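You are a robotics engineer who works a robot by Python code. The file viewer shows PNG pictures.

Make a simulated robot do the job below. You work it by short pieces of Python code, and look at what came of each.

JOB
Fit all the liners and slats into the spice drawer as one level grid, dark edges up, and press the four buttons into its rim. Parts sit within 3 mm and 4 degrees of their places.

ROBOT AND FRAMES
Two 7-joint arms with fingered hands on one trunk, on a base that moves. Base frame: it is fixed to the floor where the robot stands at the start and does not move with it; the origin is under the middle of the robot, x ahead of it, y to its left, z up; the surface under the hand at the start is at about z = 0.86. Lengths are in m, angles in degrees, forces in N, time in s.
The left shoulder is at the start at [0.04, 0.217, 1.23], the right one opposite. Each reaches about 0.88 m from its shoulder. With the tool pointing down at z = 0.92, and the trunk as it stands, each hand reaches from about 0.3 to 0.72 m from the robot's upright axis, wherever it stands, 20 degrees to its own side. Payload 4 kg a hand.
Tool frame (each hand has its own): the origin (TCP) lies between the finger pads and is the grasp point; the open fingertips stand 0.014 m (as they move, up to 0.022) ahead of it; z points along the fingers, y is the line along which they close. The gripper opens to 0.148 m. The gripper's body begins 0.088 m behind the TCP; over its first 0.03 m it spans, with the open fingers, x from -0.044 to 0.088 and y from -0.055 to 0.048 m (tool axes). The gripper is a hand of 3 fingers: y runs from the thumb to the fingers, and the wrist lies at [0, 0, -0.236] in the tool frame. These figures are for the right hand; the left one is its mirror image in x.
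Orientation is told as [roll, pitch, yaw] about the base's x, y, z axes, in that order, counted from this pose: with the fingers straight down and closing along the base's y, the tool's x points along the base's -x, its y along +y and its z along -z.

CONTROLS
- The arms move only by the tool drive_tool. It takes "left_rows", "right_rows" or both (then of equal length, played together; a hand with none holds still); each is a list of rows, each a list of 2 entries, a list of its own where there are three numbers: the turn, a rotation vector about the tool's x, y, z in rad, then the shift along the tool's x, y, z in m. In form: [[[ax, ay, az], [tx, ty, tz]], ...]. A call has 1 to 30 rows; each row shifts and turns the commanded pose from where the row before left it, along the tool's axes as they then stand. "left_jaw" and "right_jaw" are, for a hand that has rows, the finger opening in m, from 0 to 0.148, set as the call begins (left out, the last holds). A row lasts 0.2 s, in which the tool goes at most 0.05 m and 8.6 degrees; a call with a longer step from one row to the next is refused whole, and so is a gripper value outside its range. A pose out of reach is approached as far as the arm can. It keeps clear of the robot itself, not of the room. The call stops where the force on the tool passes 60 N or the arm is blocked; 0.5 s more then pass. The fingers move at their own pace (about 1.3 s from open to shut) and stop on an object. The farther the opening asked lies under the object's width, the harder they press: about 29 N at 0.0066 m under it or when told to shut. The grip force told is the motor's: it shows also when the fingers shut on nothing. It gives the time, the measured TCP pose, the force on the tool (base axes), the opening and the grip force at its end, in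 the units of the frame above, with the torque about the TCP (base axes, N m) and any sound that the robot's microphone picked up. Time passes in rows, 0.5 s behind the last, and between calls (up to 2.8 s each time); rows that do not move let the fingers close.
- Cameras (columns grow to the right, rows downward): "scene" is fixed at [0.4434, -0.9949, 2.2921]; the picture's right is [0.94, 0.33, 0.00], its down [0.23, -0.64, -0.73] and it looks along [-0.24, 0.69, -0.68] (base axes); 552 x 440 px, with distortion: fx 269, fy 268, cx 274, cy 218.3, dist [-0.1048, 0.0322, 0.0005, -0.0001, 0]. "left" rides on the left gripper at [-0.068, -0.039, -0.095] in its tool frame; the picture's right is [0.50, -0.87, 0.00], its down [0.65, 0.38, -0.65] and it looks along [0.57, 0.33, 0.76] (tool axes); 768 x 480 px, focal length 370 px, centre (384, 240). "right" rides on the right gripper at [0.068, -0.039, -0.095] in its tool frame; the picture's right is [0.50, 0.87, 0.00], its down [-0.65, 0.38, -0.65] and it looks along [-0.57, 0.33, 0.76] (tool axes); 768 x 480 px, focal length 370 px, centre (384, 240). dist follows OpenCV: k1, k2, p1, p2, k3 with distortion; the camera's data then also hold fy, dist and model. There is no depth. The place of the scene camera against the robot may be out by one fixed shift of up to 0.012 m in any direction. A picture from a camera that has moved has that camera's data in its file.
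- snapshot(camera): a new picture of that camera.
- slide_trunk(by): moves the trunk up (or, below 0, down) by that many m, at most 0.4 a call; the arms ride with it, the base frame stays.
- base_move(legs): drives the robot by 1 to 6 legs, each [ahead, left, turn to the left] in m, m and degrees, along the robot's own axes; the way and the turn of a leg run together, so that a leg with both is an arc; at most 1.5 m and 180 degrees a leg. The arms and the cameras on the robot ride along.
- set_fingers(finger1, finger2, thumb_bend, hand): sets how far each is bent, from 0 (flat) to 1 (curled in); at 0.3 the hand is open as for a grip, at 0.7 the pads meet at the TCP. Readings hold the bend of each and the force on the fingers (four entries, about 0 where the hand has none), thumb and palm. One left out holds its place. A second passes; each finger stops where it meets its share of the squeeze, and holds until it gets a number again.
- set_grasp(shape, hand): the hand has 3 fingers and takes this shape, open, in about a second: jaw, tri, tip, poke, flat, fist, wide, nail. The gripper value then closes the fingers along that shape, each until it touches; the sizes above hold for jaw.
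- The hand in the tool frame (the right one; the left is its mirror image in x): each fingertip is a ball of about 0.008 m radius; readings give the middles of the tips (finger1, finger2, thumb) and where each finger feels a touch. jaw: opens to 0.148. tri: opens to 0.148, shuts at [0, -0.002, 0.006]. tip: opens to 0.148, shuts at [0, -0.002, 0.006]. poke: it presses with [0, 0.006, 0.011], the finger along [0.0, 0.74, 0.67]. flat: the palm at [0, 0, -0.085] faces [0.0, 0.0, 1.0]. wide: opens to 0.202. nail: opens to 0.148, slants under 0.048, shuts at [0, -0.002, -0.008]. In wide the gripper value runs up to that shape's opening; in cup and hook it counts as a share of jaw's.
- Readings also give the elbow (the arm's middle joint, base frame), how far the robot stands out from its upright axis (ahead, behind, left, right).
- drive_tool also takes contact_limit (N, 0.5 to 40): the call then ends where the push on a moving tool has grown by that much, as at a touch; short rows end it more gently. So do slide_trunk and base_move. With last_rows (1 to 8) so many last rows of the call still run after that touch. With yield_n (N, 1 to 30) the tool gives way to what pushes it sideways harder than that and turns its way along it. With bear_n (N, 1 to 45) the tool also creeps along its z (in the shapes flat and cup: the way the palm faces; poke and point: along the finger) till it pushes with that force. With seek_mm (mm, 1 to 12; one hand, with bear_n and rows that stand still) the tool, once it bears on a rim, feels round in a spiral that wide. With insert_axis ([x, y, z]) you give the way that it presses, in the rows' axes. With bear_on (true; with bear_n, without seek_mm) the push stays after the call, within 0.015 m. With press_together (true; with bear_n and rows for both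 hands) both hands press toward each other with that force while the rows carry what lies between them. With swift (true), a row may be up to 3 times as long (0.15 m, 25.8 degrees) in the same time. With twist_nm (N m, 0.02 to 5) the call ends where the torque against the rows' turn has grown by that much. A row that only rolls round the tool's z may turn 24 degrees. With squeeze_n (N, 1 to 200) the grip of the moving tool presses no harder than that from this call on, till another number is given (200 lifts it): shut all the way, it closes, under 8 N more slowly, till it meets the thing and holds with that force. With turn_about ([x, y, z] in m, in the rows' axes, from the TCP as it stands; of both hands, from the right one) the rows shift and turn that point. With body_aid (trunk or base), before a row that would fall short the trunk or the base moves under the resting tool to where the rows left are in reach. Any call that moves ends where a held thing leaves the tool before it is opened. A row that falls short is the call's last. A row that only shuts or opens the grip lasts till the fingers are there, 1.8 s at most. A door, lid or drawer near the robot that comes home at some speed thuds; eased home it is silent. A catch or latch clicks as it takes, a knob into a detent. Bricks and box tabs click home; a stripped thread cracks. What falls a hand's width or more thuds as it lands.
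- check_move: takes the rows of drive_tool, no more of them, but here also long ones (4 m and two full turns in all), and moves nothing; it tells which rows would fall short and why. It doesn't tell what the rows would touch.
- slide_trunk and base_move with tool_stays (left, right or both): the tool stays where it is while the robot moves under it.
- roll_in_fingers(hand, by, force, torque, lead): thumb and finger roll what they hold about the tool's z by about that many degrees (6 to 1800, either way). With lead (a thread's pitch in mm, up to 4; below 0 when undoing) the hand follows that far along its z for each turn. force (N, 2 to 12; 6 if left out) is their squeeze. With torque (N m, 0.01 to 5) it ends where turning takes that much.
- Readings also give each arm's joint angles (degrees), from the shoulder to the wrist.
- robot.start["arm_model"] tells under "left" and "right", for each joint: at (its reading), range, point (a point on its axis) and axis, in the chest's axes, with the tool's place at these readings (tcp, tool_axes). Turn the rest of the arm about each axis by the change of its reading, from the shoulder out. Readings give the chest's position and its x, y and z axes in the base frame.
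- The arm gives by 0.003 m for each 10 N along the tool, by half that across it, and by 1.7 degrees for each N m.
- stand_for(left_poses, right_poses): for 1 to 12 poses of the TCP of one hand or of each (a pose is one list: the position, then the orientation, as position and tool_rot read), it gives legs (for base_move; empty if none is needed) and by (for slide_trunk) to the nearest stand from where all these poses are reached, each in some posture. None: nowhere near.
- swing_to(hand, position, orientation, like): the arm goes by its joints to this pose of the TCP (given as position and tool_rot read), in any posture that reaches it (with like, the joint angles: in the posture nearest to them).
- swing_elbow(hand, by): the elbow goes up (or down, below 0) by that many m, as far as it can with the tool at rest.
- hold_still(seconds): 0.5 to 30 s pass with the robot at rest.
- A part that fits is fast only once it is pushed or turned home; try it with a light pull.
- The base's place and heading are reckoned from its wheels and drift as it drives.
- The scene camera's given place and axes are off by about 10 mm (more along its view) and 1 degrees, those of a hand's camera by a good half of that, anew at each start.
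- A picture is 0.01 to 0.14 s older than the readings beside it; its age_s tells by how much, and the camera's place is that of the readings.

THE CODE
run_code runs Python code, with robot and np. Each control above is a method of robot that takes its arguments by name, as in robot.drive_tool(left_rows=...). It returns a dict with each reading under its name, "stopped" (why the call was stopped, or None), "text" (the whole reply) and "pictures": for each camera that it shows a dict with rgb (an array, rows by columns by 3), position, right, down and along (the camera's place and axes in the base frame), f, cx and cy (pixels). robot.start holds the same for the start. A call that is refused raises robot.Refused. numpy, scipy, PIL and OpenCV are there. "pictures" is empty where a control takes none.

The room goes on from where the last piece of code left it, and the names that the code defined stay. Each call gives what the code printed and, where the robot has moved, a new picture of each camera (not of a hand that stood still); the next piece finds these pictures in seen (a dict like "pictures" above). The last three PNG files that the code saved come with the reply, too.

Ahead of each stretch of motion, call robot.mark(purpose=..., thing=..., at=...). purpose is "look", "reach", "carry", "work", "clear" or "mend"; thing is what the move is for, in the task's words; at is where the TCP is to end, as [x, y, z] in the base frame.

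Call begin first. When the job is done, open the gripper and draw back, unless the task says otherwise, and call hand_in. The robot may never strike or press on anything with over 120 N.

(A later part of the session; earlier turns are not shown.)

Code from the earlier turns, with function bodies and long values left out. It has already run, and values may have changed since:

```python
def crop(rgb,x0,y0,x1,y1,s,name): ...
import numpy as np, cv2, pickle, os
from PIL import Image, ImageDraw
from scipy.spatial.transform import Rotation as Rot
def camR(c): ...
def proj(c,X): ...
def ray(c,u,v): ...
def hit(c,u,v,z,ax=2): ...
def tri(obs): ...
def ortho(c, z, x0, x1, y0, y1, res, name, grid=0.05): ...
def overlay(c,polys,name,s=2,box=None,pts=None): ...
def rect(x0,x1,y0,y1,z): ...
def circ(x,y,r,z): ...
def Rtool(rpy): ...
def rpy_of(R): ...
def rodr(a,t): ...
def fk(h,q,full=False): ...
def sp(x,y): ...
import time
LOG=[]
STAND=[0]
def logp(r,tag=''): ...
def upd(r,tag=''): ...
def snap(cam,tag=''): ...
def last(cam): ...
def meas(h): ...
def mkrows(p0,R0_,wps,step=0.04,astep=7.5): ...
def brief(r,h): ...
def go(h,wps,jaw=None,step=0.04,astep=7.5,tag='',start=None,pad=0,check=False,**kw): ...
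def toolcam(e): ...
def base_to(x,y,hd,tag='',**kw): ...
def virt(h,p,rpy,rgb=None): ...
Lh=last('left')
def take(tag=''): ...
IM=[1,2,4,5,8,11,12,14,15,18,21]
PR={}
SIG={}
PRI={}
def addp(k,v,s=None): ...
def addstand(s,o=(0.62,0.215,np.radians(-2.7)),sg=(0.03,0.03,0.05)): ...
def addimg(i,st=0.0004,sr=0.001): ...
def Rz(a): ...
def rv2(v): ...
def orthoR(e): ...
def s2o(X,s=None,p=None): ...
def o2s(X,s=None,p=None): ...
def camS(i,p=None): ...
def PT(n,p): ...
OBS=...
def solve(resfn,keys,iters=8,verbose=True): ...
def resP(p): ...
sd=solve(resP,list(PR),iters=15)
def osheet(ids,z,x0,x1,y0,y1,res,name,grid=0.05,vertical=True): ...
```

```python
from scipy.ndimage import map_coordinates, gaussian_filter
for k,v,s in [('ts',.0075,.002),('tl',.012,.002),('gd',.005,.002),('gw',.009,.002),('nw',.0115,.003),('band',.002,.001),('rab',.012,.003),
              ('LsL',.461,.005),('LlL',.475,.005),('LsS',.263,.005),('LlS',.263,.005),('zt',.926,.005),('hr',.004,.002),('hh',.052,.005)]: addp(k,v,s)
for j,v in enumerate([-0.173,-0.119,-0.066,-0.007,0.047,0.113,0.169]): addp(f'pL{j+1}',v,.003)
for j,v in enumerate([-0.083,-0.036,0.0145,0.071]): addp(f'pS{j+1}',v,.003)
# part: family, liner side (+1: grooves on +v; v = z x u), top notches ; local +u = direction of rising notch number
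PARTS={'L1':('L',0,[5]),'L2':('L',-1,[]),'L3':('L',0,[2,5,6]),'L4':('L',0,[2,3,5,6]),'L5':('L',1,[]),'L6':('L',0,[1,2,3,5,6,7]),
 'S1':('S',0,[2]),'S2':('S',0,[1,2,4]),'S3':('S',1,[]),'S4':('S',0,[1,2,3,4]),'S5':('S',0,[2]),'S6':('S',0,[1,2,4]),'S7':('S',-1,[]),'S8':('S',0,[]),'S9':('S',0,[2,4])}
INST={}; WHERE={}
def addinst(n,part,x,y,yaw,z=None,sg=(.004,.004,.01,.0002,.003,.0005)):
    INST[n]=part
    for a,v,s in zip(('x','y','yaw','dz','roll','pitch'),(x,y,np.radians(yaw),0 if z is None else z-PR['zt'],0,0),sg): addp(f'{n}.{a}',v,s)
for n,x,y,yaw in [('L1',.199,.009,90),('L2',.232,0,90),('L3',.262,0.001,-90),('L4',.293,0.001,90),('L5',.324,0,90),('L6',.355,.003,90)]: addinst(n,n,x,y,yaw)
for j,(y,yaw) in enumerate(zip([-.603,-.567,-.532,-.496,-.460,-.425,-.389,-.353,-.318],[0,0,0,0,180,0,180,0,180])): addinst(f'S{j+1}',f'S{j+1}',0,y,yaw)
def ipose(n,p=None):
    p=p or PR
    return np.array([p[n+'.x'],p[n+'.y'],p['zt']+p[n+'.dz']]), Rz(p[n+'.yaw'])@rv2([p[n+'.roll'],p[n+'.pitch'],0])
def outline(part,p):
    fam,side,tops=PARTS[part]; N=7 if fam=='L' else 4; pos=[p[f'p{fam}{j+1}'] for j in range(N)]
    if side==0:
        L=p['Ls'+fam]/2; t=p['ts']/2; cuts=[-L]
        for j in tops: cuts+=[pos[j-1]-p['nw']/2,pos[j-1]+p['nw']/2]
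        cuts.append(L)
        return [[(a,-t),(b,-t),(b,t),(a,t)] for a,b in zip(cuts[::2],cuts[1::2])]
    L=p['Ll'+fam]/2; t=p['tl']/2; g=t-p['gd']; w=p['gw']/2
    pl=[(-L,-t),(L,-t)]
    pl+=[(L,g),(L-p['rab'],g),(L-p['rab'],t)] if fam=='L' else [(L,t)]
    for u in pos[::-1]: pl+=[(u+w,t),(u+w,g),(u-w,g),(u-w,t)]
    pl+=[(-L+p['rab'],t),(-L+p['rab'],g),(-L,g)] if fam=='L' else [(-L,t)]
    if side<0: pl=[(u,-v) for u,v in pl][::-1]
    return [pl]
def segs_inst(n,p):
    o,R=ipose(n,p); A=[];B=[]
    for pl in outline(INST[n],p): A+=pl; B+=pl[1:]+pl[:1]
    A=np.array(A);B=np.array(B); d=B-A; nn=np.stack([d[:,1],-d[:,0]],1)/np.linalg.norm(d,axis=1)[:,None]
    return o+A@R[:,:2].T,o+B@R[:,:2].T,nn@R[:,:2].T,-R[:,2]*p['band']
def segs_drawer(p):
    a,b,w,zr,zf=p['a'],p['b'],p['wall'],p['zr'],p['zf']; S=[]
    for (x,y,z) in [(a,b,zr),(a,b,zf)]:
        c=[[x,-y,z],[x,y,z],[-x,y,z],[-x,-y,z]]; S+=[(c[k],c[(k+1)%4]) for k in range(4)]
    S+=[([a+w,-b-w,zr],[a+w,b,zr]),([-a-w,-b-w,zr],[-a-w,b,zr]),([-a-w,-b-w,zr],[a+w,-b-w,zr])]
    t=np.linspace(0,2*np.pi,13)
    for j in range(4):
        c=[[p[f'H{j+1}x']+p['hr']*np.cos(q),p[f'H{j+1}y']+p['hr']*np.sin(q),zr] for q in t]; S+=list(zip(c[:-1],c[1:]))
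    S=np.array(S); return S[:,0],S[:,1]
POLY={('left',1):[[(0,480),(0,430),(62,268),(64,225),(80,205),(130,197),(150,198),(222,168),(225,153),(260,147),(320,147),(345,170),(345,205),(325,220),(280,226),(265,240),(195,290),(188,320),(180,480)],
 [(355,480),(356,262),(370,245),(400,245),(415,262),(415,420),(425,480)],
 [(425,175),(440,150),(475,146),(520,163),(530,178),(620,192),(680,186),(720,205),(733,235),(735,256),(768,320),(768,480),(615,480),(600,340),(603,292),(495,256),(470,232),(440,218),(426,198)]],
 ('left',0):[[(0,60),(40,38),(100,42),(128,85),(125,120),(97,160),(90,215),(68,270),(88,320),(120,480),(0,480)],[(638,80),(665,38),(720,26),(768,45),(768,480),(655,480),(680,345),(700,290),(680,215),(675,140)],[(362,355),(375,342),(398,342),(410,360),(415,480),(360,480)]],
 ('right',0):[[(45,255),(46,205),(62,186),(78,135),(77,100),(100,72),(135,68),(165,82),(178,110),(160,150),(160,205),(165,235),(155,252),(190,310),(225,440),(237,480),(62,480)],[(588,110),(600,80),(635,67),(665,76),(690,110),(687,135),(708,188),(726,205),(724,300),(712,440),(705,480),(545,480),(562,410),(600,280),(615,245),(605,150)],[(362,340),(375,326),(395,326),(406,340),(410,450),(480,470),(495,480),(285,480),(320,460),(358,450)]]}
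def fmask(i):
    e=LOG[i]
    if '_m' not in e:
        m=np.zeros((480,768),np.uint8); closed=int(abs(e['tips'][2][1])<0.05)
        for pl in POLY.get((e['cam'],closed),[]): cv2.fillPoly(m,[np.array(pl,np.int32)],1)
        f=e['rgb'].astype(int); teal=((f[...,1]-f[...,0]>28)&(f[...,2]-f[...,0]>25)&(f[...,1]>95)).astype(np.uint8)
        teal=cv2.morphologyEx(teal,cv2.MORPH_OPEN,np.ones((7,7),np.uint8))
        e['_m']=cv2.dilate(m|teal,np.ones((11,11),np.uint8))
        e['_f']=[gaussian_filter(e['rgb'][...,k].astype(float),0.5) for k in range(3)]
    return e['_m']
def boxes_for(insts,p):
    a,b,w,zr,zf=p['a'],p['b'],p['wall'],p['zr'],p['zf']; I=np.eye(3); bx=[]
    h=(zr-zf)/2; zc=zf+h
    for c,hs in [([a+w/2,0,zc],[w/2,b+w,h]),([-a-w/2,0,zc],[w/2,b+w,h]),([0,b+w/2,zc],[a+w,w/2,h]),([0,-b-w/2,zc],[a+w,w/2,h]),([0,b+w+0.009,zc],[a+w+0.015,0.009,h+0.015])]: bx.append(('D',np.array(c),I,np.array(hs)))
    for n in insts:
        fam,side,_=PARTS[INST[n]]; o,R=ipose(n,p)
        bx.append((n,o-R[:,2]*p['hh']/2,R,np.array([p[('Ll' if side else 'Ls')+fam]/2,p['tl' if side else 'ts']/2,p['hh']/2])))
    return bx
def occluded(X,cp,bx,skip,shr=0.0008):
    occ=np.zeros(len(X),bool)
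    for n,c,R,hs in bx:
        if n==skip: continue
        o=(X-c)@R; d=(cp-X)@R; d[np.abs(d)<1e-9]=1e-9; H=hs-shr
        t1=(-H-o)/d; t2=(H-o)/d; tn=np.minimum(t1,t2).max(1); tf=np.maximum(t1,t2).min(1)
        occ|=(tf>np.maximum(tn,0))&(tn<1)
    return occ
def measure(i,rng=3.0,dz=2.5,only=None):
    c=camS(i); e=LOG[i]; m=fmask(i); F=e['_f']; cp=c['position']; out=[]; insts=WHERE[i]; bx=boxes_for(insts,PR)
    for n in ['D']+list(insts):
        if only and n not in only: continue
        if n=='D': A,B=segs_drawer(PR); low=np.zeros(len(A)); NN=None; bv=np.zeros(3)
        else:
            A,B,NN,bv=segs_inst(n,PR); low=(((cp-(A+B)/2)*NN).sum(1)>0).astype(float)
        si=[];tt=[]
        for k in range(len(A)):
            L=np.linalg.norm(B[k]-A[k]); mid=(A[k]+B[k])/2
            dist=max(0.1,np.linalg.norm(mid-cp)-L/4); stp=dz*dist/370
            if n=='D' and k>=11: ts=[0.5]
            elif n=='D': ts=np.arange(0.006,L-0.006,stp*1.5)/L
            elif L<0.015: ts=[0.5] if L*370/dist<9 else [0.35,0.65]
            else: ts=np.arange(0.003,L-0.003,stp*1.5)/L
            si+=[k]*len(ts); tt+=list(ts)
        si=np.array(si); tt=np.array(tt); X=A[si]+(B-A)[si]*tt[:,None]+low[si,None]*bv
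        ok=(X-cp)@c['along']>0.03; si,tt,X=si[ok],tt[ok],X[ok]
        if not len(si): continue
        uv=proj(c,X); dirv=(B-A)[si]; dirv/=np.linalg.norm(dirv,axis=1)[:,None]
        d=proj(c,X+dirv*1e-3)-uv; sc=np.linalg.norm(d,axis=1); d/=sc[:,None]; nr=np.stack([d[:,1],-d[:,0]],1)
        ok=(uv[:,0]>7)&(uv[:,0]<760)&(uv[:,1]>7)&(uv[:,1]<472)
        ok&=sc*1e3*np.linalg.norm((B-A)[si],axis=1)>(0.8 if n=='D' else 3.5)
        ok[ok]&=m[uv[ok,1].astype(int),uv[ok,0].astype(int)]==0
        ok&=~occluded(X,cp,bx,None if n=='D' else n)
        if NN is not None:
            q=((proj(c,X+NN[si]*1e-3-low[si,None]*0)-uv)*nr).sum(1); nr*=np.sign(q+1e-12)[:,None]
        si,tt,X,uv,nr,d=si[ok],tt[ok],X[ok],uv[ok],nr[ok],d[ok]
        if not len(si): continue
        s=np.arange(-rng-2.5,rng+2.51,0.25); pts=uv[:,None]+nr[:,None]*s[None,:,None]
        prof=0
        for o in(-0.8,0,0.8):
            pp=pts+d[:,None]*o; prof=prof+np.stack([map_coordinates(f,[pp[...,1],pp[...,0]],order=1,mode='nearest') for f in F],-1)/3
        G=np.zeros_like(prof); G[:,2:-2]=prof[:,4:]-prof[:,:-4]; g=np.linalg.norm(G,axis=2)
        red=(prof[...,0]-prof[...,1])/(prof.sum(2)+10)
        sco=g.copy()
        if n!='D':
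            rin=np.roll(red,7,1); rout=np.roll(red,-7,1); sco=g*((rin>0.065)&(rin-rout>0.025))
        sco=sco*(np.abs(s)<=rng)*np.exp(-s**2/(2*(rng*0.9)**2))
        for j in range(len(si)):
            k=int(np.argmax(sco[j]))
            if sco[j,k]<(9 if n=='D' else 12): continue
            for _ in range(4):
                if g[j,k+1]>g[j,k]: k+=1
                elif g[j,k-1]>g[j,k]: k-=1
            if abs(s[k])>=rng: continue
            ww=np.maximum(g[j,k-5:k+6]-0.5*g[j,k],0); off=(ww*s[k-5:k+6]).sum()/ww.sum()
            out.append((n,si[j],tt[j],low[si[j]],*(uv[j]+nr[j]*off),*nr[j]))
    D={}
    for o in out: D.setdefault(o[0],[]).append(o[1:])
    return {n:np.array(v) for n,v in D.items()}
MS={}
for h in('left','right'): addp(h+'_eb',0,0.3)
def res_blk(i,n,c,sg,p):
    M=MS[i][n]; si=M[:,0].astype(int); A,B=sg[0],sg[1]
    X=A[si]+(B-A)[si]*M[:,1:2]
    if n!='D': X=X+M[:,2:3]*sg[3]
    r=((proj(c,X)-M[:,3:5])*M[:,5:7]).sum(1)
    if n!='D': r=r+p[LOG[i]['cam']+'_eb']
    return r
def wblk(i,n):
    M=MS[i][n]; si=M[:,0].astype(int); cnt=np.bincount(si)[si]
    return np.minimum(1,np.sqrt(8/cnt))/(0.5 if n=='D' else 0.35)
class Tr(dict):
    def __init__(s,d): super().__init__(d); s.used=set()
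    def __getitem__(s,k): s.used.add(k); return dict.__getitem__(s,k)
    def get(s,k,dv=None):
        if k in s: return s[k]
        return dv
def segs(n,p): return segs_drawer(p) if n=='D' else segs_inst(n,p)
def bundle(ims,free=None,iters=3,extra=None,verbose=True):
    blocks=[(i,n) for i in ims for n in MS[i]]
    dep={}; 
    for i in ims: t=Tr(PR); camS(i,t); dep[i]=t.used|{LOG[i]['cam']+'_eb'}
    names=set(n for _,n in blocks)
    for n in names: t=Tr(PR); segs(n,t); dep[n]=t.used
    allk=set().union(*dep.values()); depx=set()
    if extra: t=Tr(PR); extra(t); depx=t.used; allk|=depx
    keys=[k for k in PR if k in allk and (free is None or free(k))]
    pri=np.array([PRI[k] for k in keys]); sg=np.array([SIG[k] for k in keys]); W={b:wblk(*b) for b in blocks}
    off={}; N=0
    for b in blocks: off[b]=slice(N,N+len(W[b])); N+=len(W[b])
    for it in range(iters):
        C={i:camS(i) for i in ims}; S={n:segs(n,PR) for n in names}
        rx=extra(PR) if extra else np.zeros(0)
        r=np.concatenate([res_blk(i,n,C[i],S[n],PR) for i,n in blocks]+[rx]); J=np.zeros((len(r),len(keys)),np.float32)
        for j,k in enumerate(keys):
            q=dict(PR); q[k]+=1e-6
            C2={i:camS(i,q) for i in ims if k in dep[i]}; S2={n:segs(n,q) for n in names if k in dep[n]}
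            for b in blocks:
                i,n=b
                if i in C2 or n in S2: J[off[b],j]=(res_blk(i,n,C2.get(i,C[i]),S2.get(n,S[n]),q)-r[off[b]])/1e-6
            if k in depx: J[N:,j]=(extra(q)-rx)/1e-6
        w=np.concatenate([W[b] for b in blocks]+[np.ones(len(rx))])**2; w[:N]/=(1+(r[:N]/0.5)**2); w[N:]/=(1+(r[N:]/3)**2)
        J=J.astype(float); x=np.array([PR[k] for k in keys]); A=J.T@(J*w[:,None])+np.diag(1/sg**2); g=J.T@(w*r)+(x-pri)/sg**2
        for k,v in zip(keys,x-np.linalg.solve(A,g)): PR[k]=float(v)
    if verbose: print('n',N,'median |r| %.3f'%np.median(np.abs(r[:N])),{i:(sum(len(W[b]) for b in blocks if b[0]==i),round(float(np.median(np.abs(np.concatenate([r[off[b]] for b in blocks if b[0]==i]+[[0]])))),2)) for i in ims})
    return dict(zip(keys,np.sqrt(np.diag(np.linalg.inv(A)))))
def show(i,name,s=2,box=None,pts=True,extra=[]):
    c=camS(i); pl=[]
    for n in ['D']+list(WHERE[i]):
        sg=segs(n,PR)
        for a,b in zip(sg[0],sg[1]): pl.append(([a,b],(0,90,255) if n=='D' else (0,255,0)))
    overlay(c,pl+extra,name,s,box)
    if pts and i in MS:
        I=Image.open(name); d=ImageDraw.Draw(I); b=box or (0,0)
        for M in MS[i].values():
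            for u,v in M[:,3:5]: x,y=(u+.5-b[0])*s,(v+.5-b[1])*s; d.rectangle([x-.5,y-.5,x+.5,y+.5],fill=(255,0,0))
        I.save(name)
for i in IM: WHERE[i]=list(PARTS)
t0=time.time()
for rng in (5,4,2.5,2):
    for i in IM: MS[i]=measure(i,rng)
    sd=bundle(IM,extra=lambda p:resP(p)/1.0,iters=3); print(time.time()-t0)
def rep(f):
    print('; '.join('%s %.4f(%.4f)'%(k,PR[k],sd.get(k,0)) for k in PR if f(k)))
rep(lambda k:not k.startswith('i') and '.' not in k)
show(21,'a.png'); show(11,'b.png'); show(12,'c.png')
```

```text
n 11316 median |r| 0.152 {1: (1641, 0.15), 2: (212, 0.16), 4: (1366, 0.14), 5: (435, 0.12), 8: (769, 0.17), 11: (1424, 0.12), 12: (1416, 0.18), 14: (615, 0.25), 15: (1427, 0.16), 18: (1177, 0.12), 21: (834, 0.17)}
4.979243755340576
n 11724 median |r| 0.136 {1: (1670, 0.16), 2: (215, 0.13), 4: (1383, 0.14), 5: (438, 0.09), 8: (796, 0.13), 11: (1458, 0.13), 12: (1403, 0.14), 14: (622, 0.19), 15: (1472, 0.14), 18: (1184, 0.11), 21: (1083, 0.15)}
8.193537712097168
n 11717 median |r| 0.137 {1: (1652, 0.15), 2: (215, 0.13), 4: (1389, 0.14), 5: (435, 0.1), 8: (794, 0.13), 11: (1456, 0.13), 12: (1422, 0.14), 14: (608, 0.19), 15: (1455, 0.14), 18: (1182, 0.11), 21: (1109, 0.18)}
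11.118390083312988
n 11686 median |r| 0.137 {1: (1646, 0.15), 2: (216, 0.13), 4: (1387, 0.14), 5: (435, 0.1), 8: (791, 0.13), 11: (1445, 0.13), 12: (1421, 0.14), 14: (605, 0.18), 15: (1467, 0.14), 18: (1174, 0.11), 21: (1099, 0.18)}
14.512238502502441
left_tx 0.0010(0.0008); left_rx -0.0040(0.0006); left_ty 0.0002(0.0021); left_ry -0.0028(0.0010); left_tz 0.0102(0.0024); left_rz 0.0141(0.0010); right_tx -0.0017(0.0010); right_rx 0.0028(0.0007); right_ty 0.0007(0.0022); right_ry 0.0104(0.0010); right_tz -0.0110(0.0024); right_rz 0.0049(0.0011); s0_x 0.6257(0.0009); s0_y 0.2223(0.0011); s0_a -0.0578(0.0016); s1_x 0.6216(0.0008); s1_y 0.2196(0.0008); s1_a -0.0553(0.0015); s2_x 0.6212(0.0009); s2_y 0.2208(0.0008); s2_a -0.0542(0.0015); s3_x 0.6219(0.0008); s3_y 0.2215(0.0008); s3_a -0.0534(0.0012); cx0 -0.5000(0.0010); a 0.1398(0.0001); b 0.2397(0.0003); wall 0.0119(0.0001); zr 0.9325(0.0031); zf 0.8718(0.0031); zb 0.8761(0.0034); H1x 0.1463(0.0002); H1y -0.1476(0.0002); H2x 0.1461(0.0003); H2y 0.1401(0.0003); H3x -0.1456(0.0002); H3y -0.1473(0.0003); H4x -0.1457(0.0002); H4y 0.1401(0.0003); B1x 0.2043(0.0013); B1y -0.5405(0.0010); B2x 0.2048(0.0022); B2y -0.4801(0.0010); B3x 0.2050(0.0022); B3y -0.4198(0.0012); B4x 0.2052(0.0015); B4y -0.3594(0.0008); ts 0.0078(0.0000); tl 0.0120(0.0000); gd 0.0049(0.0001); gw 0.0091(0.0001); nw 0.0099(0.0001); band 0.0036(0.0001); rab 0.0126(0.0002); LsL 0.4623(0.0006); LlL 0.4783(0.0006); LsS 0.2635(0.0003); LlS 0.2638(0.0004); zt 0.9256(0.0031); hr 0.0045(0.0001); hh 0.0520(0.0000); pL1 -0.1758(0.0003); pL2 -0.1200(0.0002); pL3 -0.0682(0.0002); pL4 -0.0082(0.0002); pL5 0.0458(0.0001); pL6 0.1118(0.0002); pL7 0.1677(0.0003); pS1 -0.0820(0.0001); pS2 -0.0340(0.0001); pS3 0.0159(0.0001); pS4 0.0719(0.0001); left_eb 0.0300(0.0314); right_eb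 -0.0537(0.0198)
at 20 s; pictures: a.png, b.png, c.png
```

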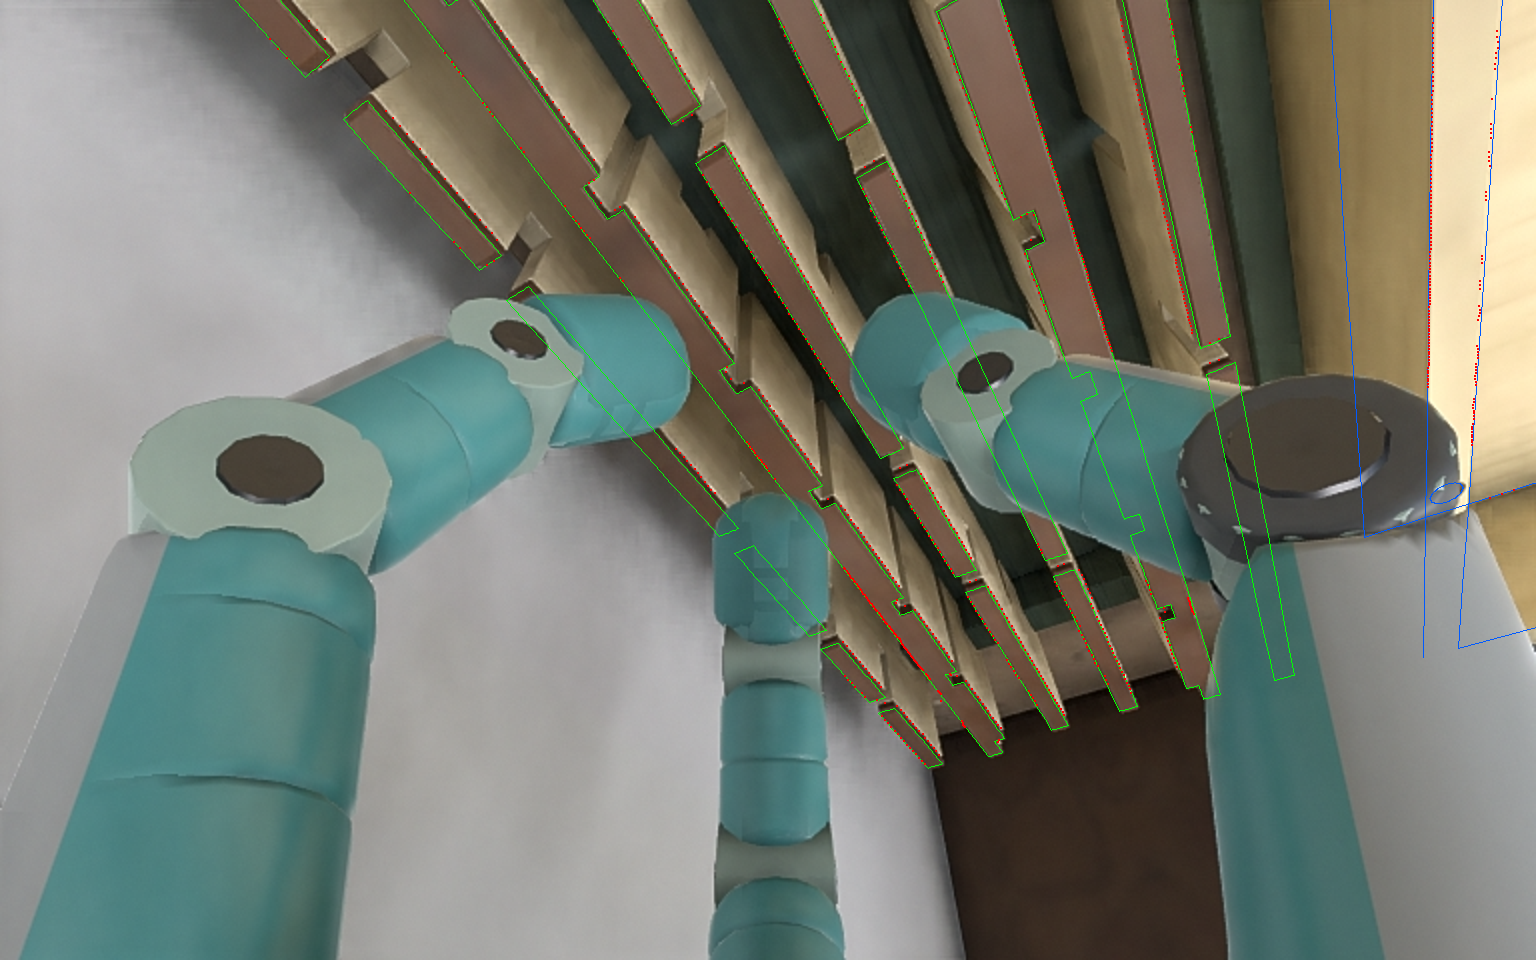

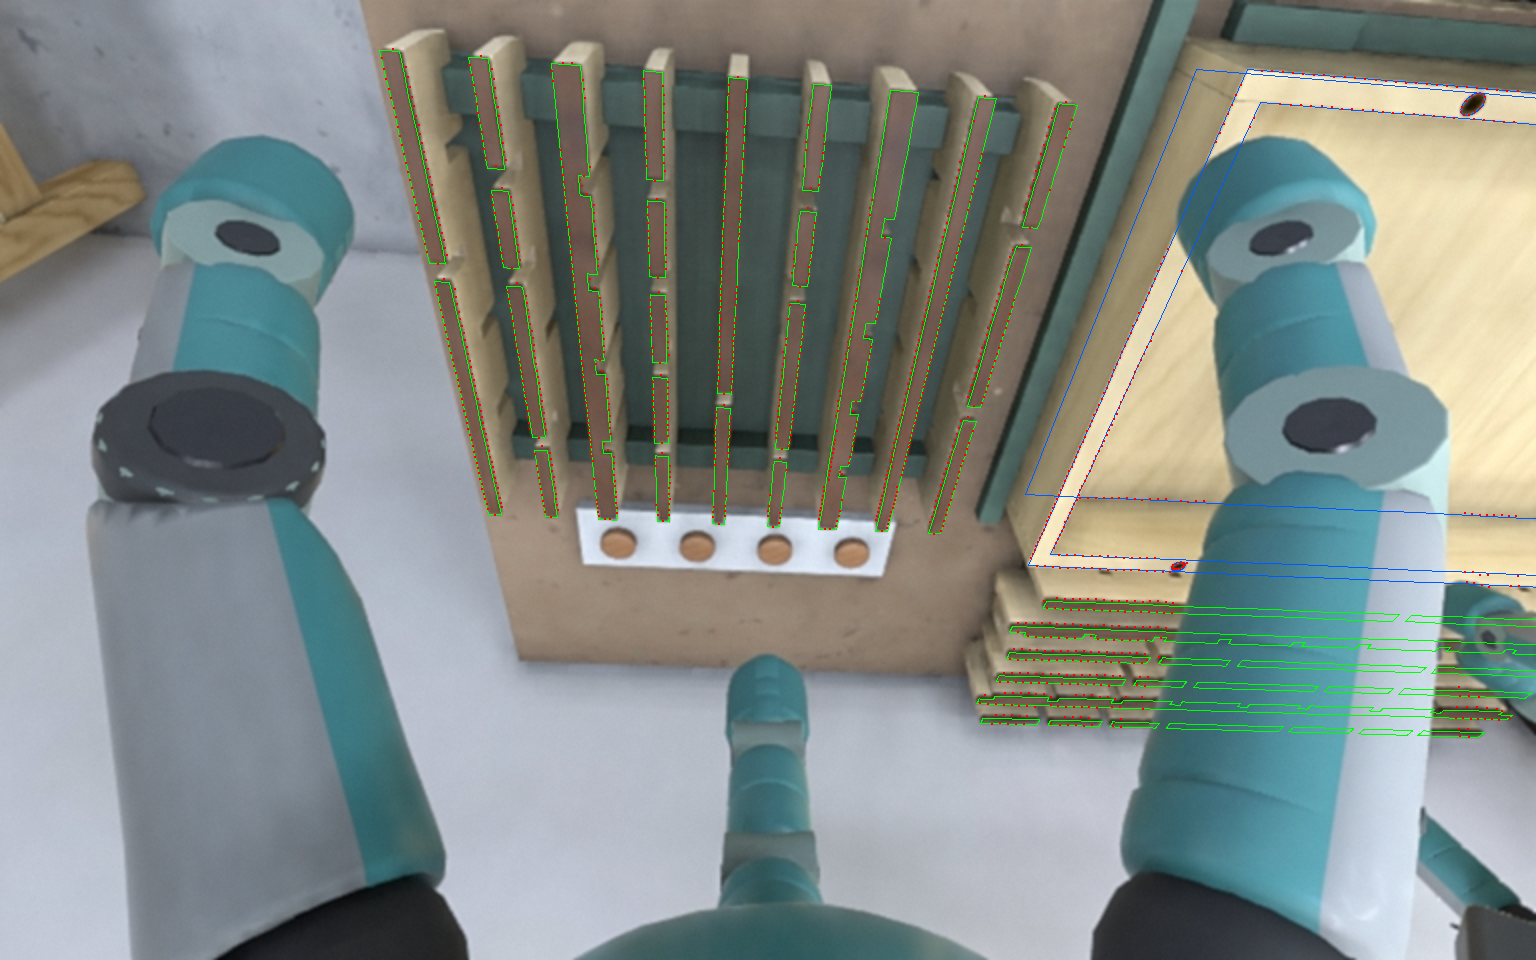

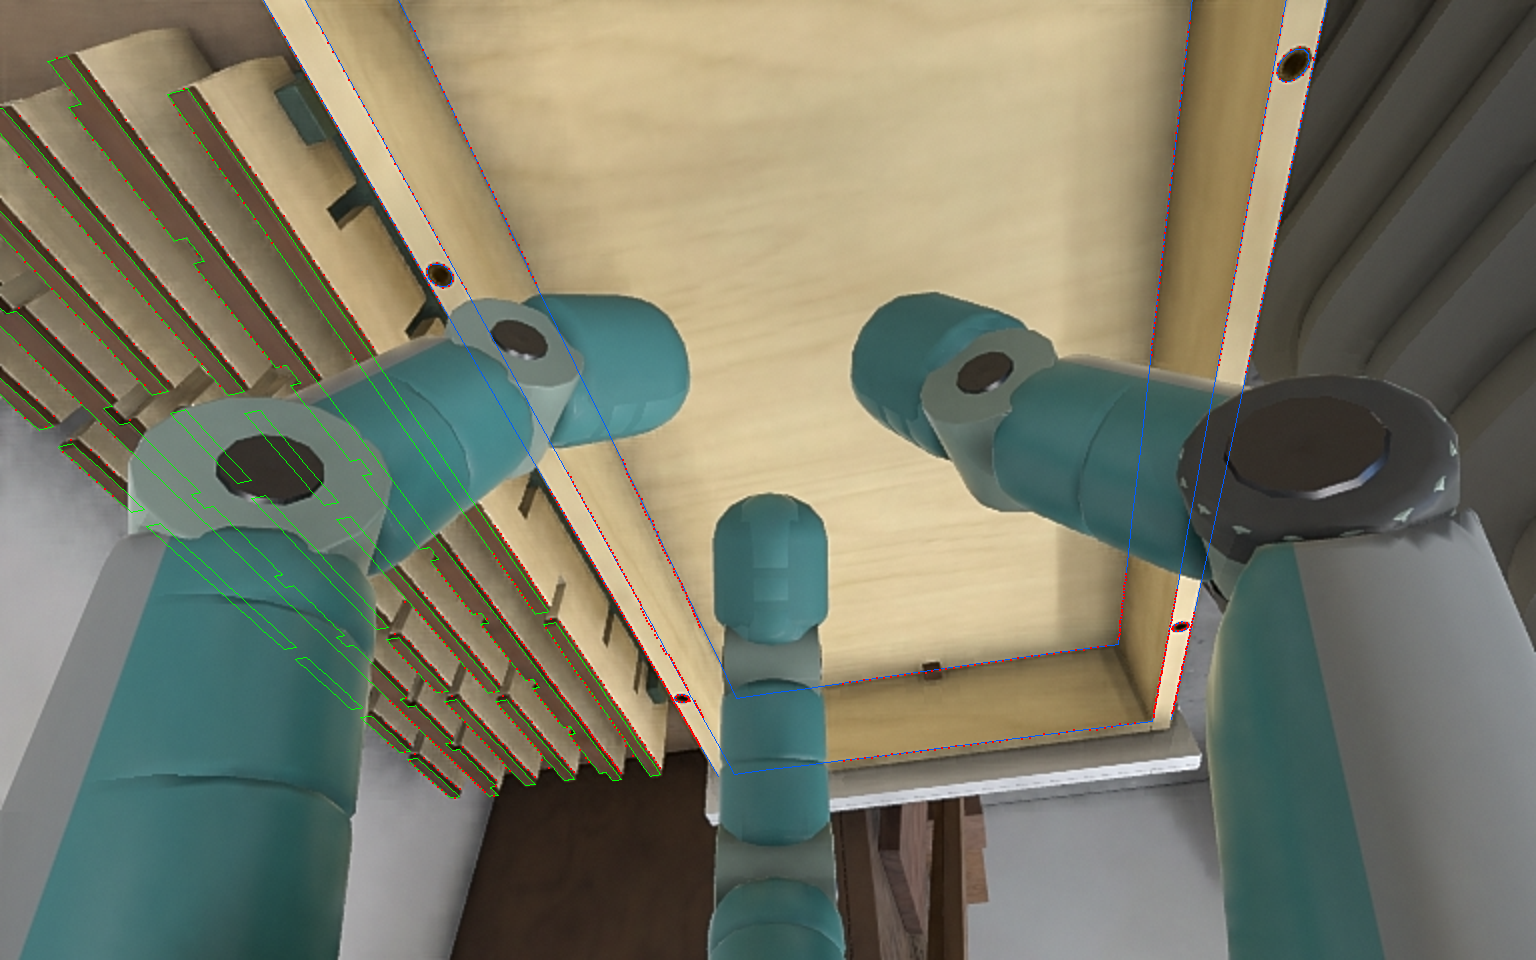

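```python
def toolS(i,p=None):
    p=p or PR; e=LOG[i]; s=e['stand']
    return o2s(e['tcp'],s,p),Rz(-p[f's{s}_a'])@Rtool(e['rpy'])
def camT(h,p=None,rgb=None):
    p=p or PR; t=TCN[h]; R=t['R']; tt=np.array([p[f'{h}_t{a}'] for a in 'xyz']); r=np.array([p[f'{h}_r{a}'] for a in 'xyz']); R2=R@rv2(r)
    return dict(position=t['p']+R@tt,right=R2[:,0],down=R2[:,1],along=R2[:,2],f=369.5,cx=383.5,cy=239.5,rgb=rgb)
TCN={}
for h in('left','right'):
    ps=[];Rs=[]
    for i in IM:
        e=LOG[i]
        if e['cam']==h: R=Rtool(e['rpy']); ps.append(R.T@(e['position']-e['tcp'])); Rs.append(R.T@orthoR(e))
    print(h,np.round(ps,4).tolist()); m=Rot.from_matrix(Rs).mean(); print(np.round(np.degrees((m.inv()*Rot.from_matrix(Rs)).as_rotvec()),2).tolist())
    TCN[h]=dict(p=np.mean(ps,0),R=m.as_matrix()); print(TCN[h])
def sil(cp,X,r):
    X=np.array(X); d=X-cp; D=np.linalg.norm(d); d/=D; a=np.cross(d,[0.3,0.5,0.8]); a/=np.linalg.norm(a); b=np.cross(d,a); t=np.linspace(0,2*np.pi,30)[:,None]
    return X-d*r*r/D+r*np.sqrt(1-r*r/D/D)*(a*np.cos(t)+b*np.sin(t))
def tipshow(i,name,s,box):
    e=LOG[i]; c=camT(e['cam'],rgb=e['rgb']); overlay(c,[(sil(c['position'],t,0.008),(255,0,0)) for t in e['tips']],name,s,box)
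tipshow(18,'a.png',4,(220,120,560,340)); tipshow(2,'b.png',1.8,None); tipshow(4,'c.png',1.8,None)
rep(lambda k:k.startswith('i') and '_t' in k)
rep(lambda k:k.startswith('i') and '_r' in k)
```

```text
left [[-0.0656, -0.0395, -0.0938], [-0.067, -0.0391, -0.0944], [-0.0684, -0.0395, -0.0943], [-0.0677, -0.0401, -0.0943], [-0.0688, -0.0384, -0.0946], [-0.069, -0.0397, -0.0936], [-0.0682, -0.0405, -0.0933]]
[[-0.11, -0.08, -0.11], [0.06, -0.02, 0.01], [-0.05, 0.08, 0.04], [-0.01, 0.07, 0.05], [-0.02, -0.02, -0.01], [0.07, 0.02, -0.02], [0.05, -0.07, 0.04]]
{'p': array([-0.06781756, -0.0395332 , -0.09405371]), 'R': array([[ 4.99978591e-01,  6.55431864e-01,  5.66065791e-01],
       [-8.66037664e-01,  3.78078520e-01,  3.27162647e-01],
       [ 4.15507365e-04, -6.53808614e-01,  7.56659846e-01]])}
right [[0.067, -0.0397, -0.0965], [0.068, -0.0397, -0.0948], [0.0667, -0.0394, -0.0956], [0.0677, -0.0392, -0.0954]]
[[0.05, 0.03, -0.02], [0.11, -0.01, -0.05], [-0.11, 0.11, 0.04], [-0.05, -0.13, 0.03]]
{'p': array([ 0.06734425, -0.03952079, -0.09557354]), 'R': array([[ 5.00091733e-01, -6.55602952e-01, -5.65767644e-01],
       [ 8.65972399e-01,  3.78794035e-01,  3.26507095e-01],
       [ 2.50393620e-04, -6.53222663e-01,  7.57165827e-01]])}
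i1_tx 0.0000(0.0004); i1_ty -0.0003(0.0003); i1_tz 0.0002(0.0003); i2_tx -0.0000(0.0004); i2_ty -0.0000(0.0004); i2_tz -0.0001(0.0004); i4_tx -0.0001(0.0003); i4_ty 0.0003(0.0003); i4_tz -0.0006(0.0003); i5_tx 0.0001(0.0004); i5_ty 0.0003(0.0003); i5_tz 0.0000(0.0004); i8_tx -0.0003(0.0003); i8_ty -0.0007(0.0003); i8_tz 0.0008(0.0003); i11_tx 0.0001(0.0003); i11_ty -0.0004(0.0003); i11_tz 0.0003(0.0003); i12_tx -0.0001(0.0003); i12_ty 0.0002(0.0003); i12_tz -0.0003(0.0003); i14_tx -0.0001(0.0003); i14_ty 0.0003(0.0003); i14_tz 0.0000(0.0003); i15_tx 0.0000(0.0003); i15_ty -0.0000(0.0003); i15_tz 0.0002(0.0003); i18_tx 0.0004(0.0003); i18_ty 0.0003(0.0003); i18_tz 0.0000(0.0002); i21_tx -0.0000(0.0004); i21_ty -0.0001(0.0003); i21_tz -0.0007(0.0003)
i1_rx 0.0005(0.0006); i1_ry 0.0003(0.0007); i1_rz -0.0001(0.0007); i2_rx 0.0005(0.0009); i2_ry -0.0002(0.0009); i2_rz -0.0002(0.0009); i4_rx -0.0011(0.0006); i4_ry -0.0002(0.0007); i4_rz 0.0001(0.0007); i5_rx -0.0008(0.0009); i5_ry 0.0001(0.0009); i5_rz -0.0003(0.0008); i8_rx 0.0006(0.0007); i8_ry -0.0009(0.0007); i8_rz -0.0004(0.0007); i11_rx 0.0010(0.0006); i11_ry 0.0003(0.0007); i11_rz -0.0003(0.0007); i12_rx 0.0011(0.0005); i12_ry -0.0003(0.0007); i12_rz 0.0001(0.0007); i14_rx -0.0004(0.0007); i14_ry -0.0003(0.0007); i14_rz 0.0004(0.0007); i15_rx 0.0005(0.0005); i15_ry 0.0007(0.0006); i15_rz 0.0010(0.0006); i18_rx -0.0010(0.0006); i18_ry 0.0002(0.0007); i18_rz -0.0002(0.0005); i21_rx -0.0009(0.0007); i21_ry 0.0004(0.0007); i21_rz 0.0002(0.0007)
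at 20 s; pictures: a.png, b.png, c.png
```

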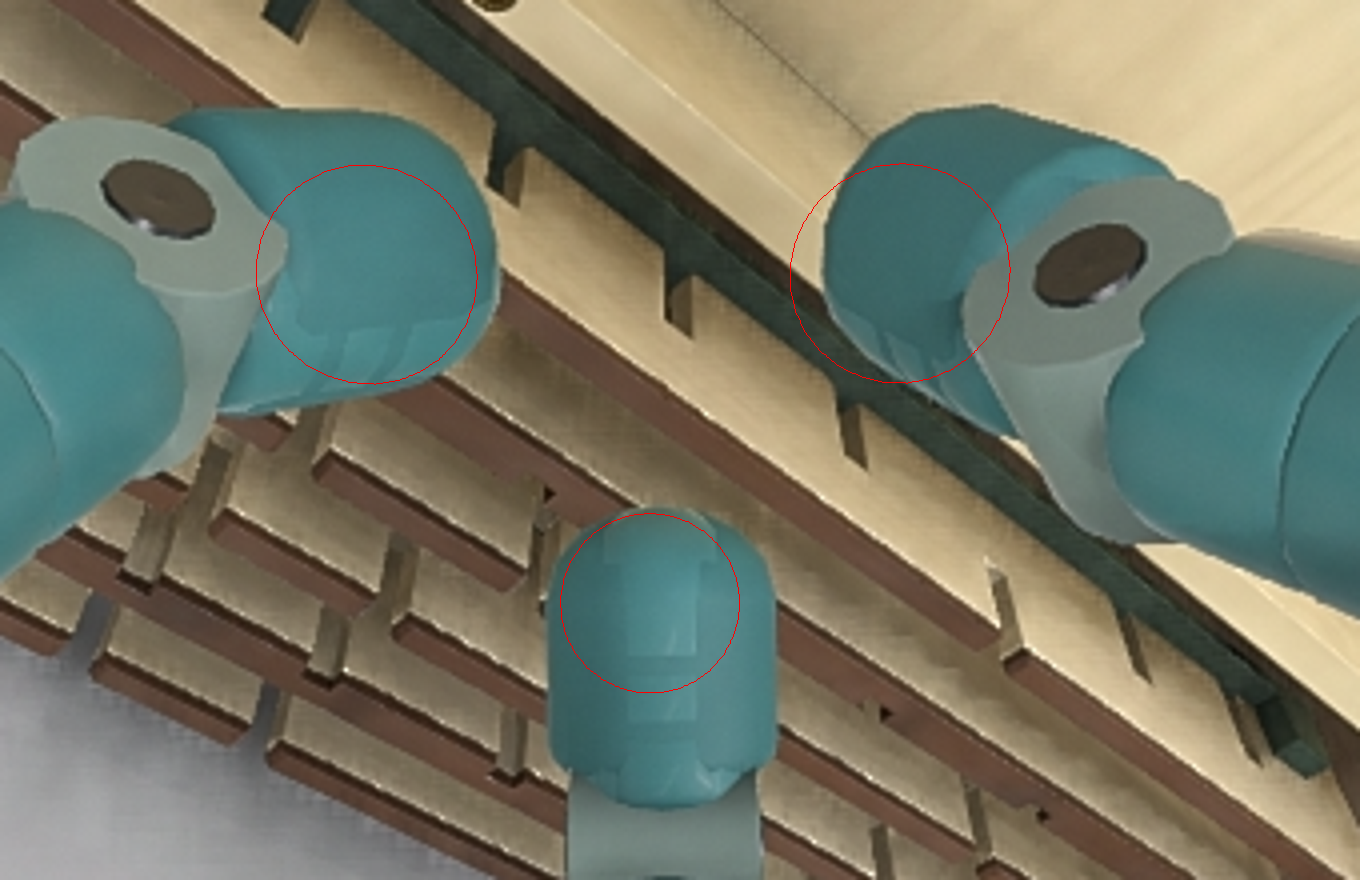

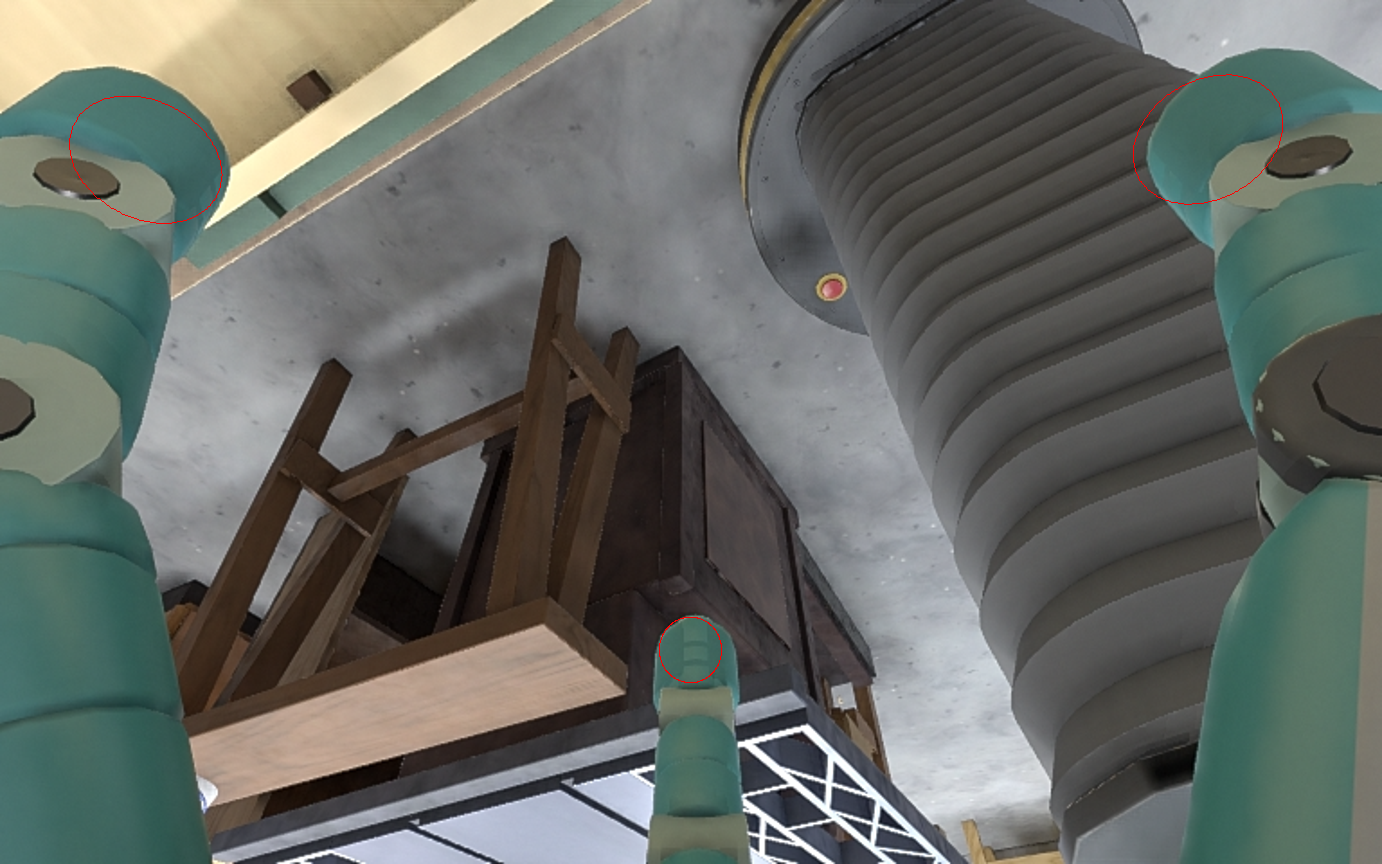

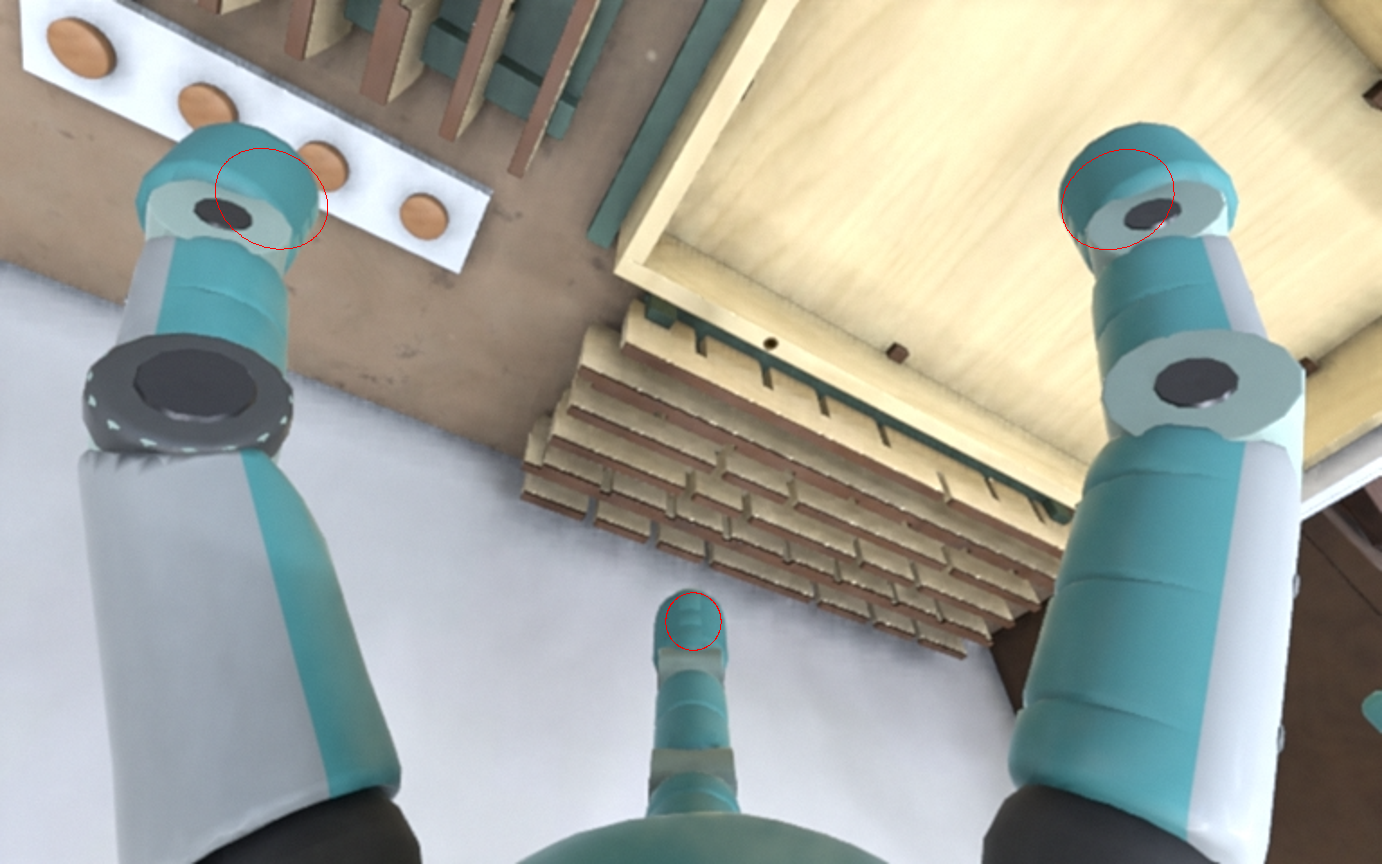

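```python
def dcent(rgb,u,v,r):
    x0,y0=int(u-r),int(v-r); sub=rgb[y0:y0+2*r+1,x0:x0+2*r+1].astype(float); g=sub[...,1]
    m=(g<(g.min()+np.percentile(g,80))/2).astype(np.uint8); n,lab=cv2.connectedComponents(m); k=lab[int(v)-y0,int(u)-x0]
    pts=np.argwhere(lab==k)[:,::-1]; hull=cv2.convexHull(pts.astype(np.int32)); M=cv2.moments(hull)
    return x0+M['m10']/M['m00'],y0+M['m01']/M['m00']
PIN={(18,'f','j3'):dcent(LOG[18]['rgb'],259,169,19),(18,'f','j2'):dcent(LOG[18]['rgb'],135,234,32),(18,'t','j3'):dcent(LOG[18]['rgb'],492,186,19),(18,'t','j2'):(653.5,223),
     (2,'f','j3'):dcent(LOG[2]['rgb'],42,98,30),(2,'t','j3'):dcent(LOG[2]['rgb'],727,86,30),
     (4,'f','j3'):dcent(LOG[4]['rgb'],640,118,20),(4,'t','j3'):dcent(LOG[4]['rgb'],123,118,20),(4,'f','j2'):dcent(LOG[4]['rgb'],664,212,28),(4,'t','j2'):(108,212)}
def fingerplane(h,f):
    sx=-1 if h=='left' else 1
    if f=='t': er=np.array([0,-1.,0]); en=np.array([sx,0,0.])
    else: er=np.array([sx*.866,.5,0]); en=np.array([sx*.5,-.866,0])
    return er,en
for (i,f,j),uv in PIN.items():
    h=LOG[i]['cam']; c=camT(h); er,en=fingerplane(h,f); d=ray(c,*uv); o=[]
    for off in (0.008,0.010):
        X=c['position']+d*(off-c['position']@en)/(d@en); o.append(np.round([X@er,X[2]],4))
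    print(i,f,j,np.round(uv,1),o)
c=camS(21)
for uv in [(285,0),(315,53),(469/5.5+230-.5,290/5.5-.5),(525/5.5+230-.5,372/5.5-.5),(608/5.5+230-.5,505/5.5-.5),(690/5.5+230-.5,626/5.5-.5),(608/5.5+230-.5,538/5.5-.5)]: print('L5 foot',hit(c,*uv,PR['L5.x']-0.006,ax=0))
c=camS(8)
for uv in [(655/3.4-.5,100/3.4-.5),(673/3.4-.5,277/3.4-.5),(680/3.4-.5,312/3.4-.5),(628/3.4-.5,317/3.4-.5),(634/3.4-.5,353/3.4-.5),(695/3.4-.5,480/3.4-.5)]: print('L1 foot',hit(c,*uv,PR['L1.x']-0.004,ax=0))
rep(lambda k:'.' in k and k[-1] in 'xyw')
crop(LOG[18]['rgb'],180,0,400,160,6,'a.png')
crop(LOG[5]['rgb'],300,80,580,240,5,'b.png')
```

```text
18 f j3 [259.2 169.4] [array([ 0.038 , -0.0074]), array([ 0.0378, -0.0103])]
18 f j2 [134.7 234.4] [array([ 0.051 , -0.0393]), array([ 0.0504, -0.041 ])]
18 t j3 [491.8 185.8] [array([ 0.0351, -0.0139]), array([ 0.0352, -0.0166])]
18 t j2 [653.5 223. ] [array([ 0.0554, -0.0409]), array([ 0.0547, -0.0426])]
2 f j3 [42. 98.] [array([ 0.0787, -0.0145]), array([ 0.0771, -0.0172])]
2 t j3 [726.7  87. ] [array([ 0.0803, -0.0163]), array([ 0.0786, -0.019 ])]
4 f j3 [639.4 118.4] [array([ 0.0794, -0.0126]), array([ 0.0783, -0.0153])]
4 t j3 [123.5 118.6] [array([ 0.0809, -0.0141]), array([ 0.0798, -0.0169])]
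4 f j2 [663.7 211.9] [array([ 0.0678, -0.0452]), array([ 0.067 , -0.0469])]
4 t j2 [108 212] [array([ 0.0689, -0.0452]), array([ 0.0681, -0.047 ])]
L5 foot [ 0.31810147 -0.10178129  0.85981202]
L5 foot [ 0.31810147 -0.07251704  0.86792234]
L5 foot [ 0.31810147 -0.07284713  0.86740496]
L5 foot [ 0.31810147 -0.06291716  0.86650855]
L5 foot [ 0.31810147 -0.04669926  0.86781501]
L5 foot [ 0.31810147 -0.02967511  0.86664009]
L5 foot [ 0.31810147 -0.04563608  0.87545747]
L1 foot [0.19512551 0.07755774 0.86897825]
L1 foot [0.19512551 0.11691749 0.8688172 ]
L1 foot [0.19512551 0.12631034 0.86665632]
L1 foot [0.19512551 0.11685901 0.89635279]
L1 foot [0.19512551 0.12560917 0.89557058]
L1 foot [0.19512551 0.17220614 0.86767863]
L1.x 0.1991(0.0002); L1.y 0.0089(0.0002); L1.yaw 1.5709(0.0005); L2.x 0.2308(0.0002); L2.y 0.0001(0.0002); L2.yaw 1.5714(0.0005); L3.x 0.2619(0.0003); L3.y -0.0004(0.0002); L3.yaw -1.5707(0.0005); L4.x 0.2929(0.0003); L4.y -0.0001(0.0002); L4.yaw 1.5709(0.0005); L5.x 0.3241(0.0003); L5.y 0.0004(0.0002); L5.yaw 1.5712(0.0006); L6.x 0.3558(0.0004); L6.y 0.0038(0.0002); L6.yaw 1.5714(0.0007); S1.x 0.0002(0.0003); S1.y -0.6078(0.0006); S1.yaw 0.0004(0.0008); S2.x 0.0002(0.0002); S2.y -0.5717(0.0006); S2.yaw -0.0007(0.0006); S3.x 0.0003(0.0002); S3.y -0.5357(0.0005); S3.yaw -0.0004(0.0007); S4.x 0.0002(0.0002); S4.y -0.4996(0.0005); S4.yaw -0.0006(0.0006); S5.x 0.0002(0.0002); S5.y -0.4636(0.0005); S5.yaw 3.1410(0.0006); S6.x 0.0001(0.0002); S6.y -0.4275(0.0004); S6.yaw -0.0004(0.0005); S7.x 0.0002(0.0002); S7.y -0.3916(0.0004); S7.yaw 3.1425(0.0006); S8.x 0.0002(0.0002); S8.y -0.3554(0.0004); S8.yaw -0.0002(0.0007); S9.x 0.0001(0.0002); S9.y -0.3195(0.0004); S9.yaw 3.1399(0.0006)
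at 20 s; pictures: a.png, b.png
```

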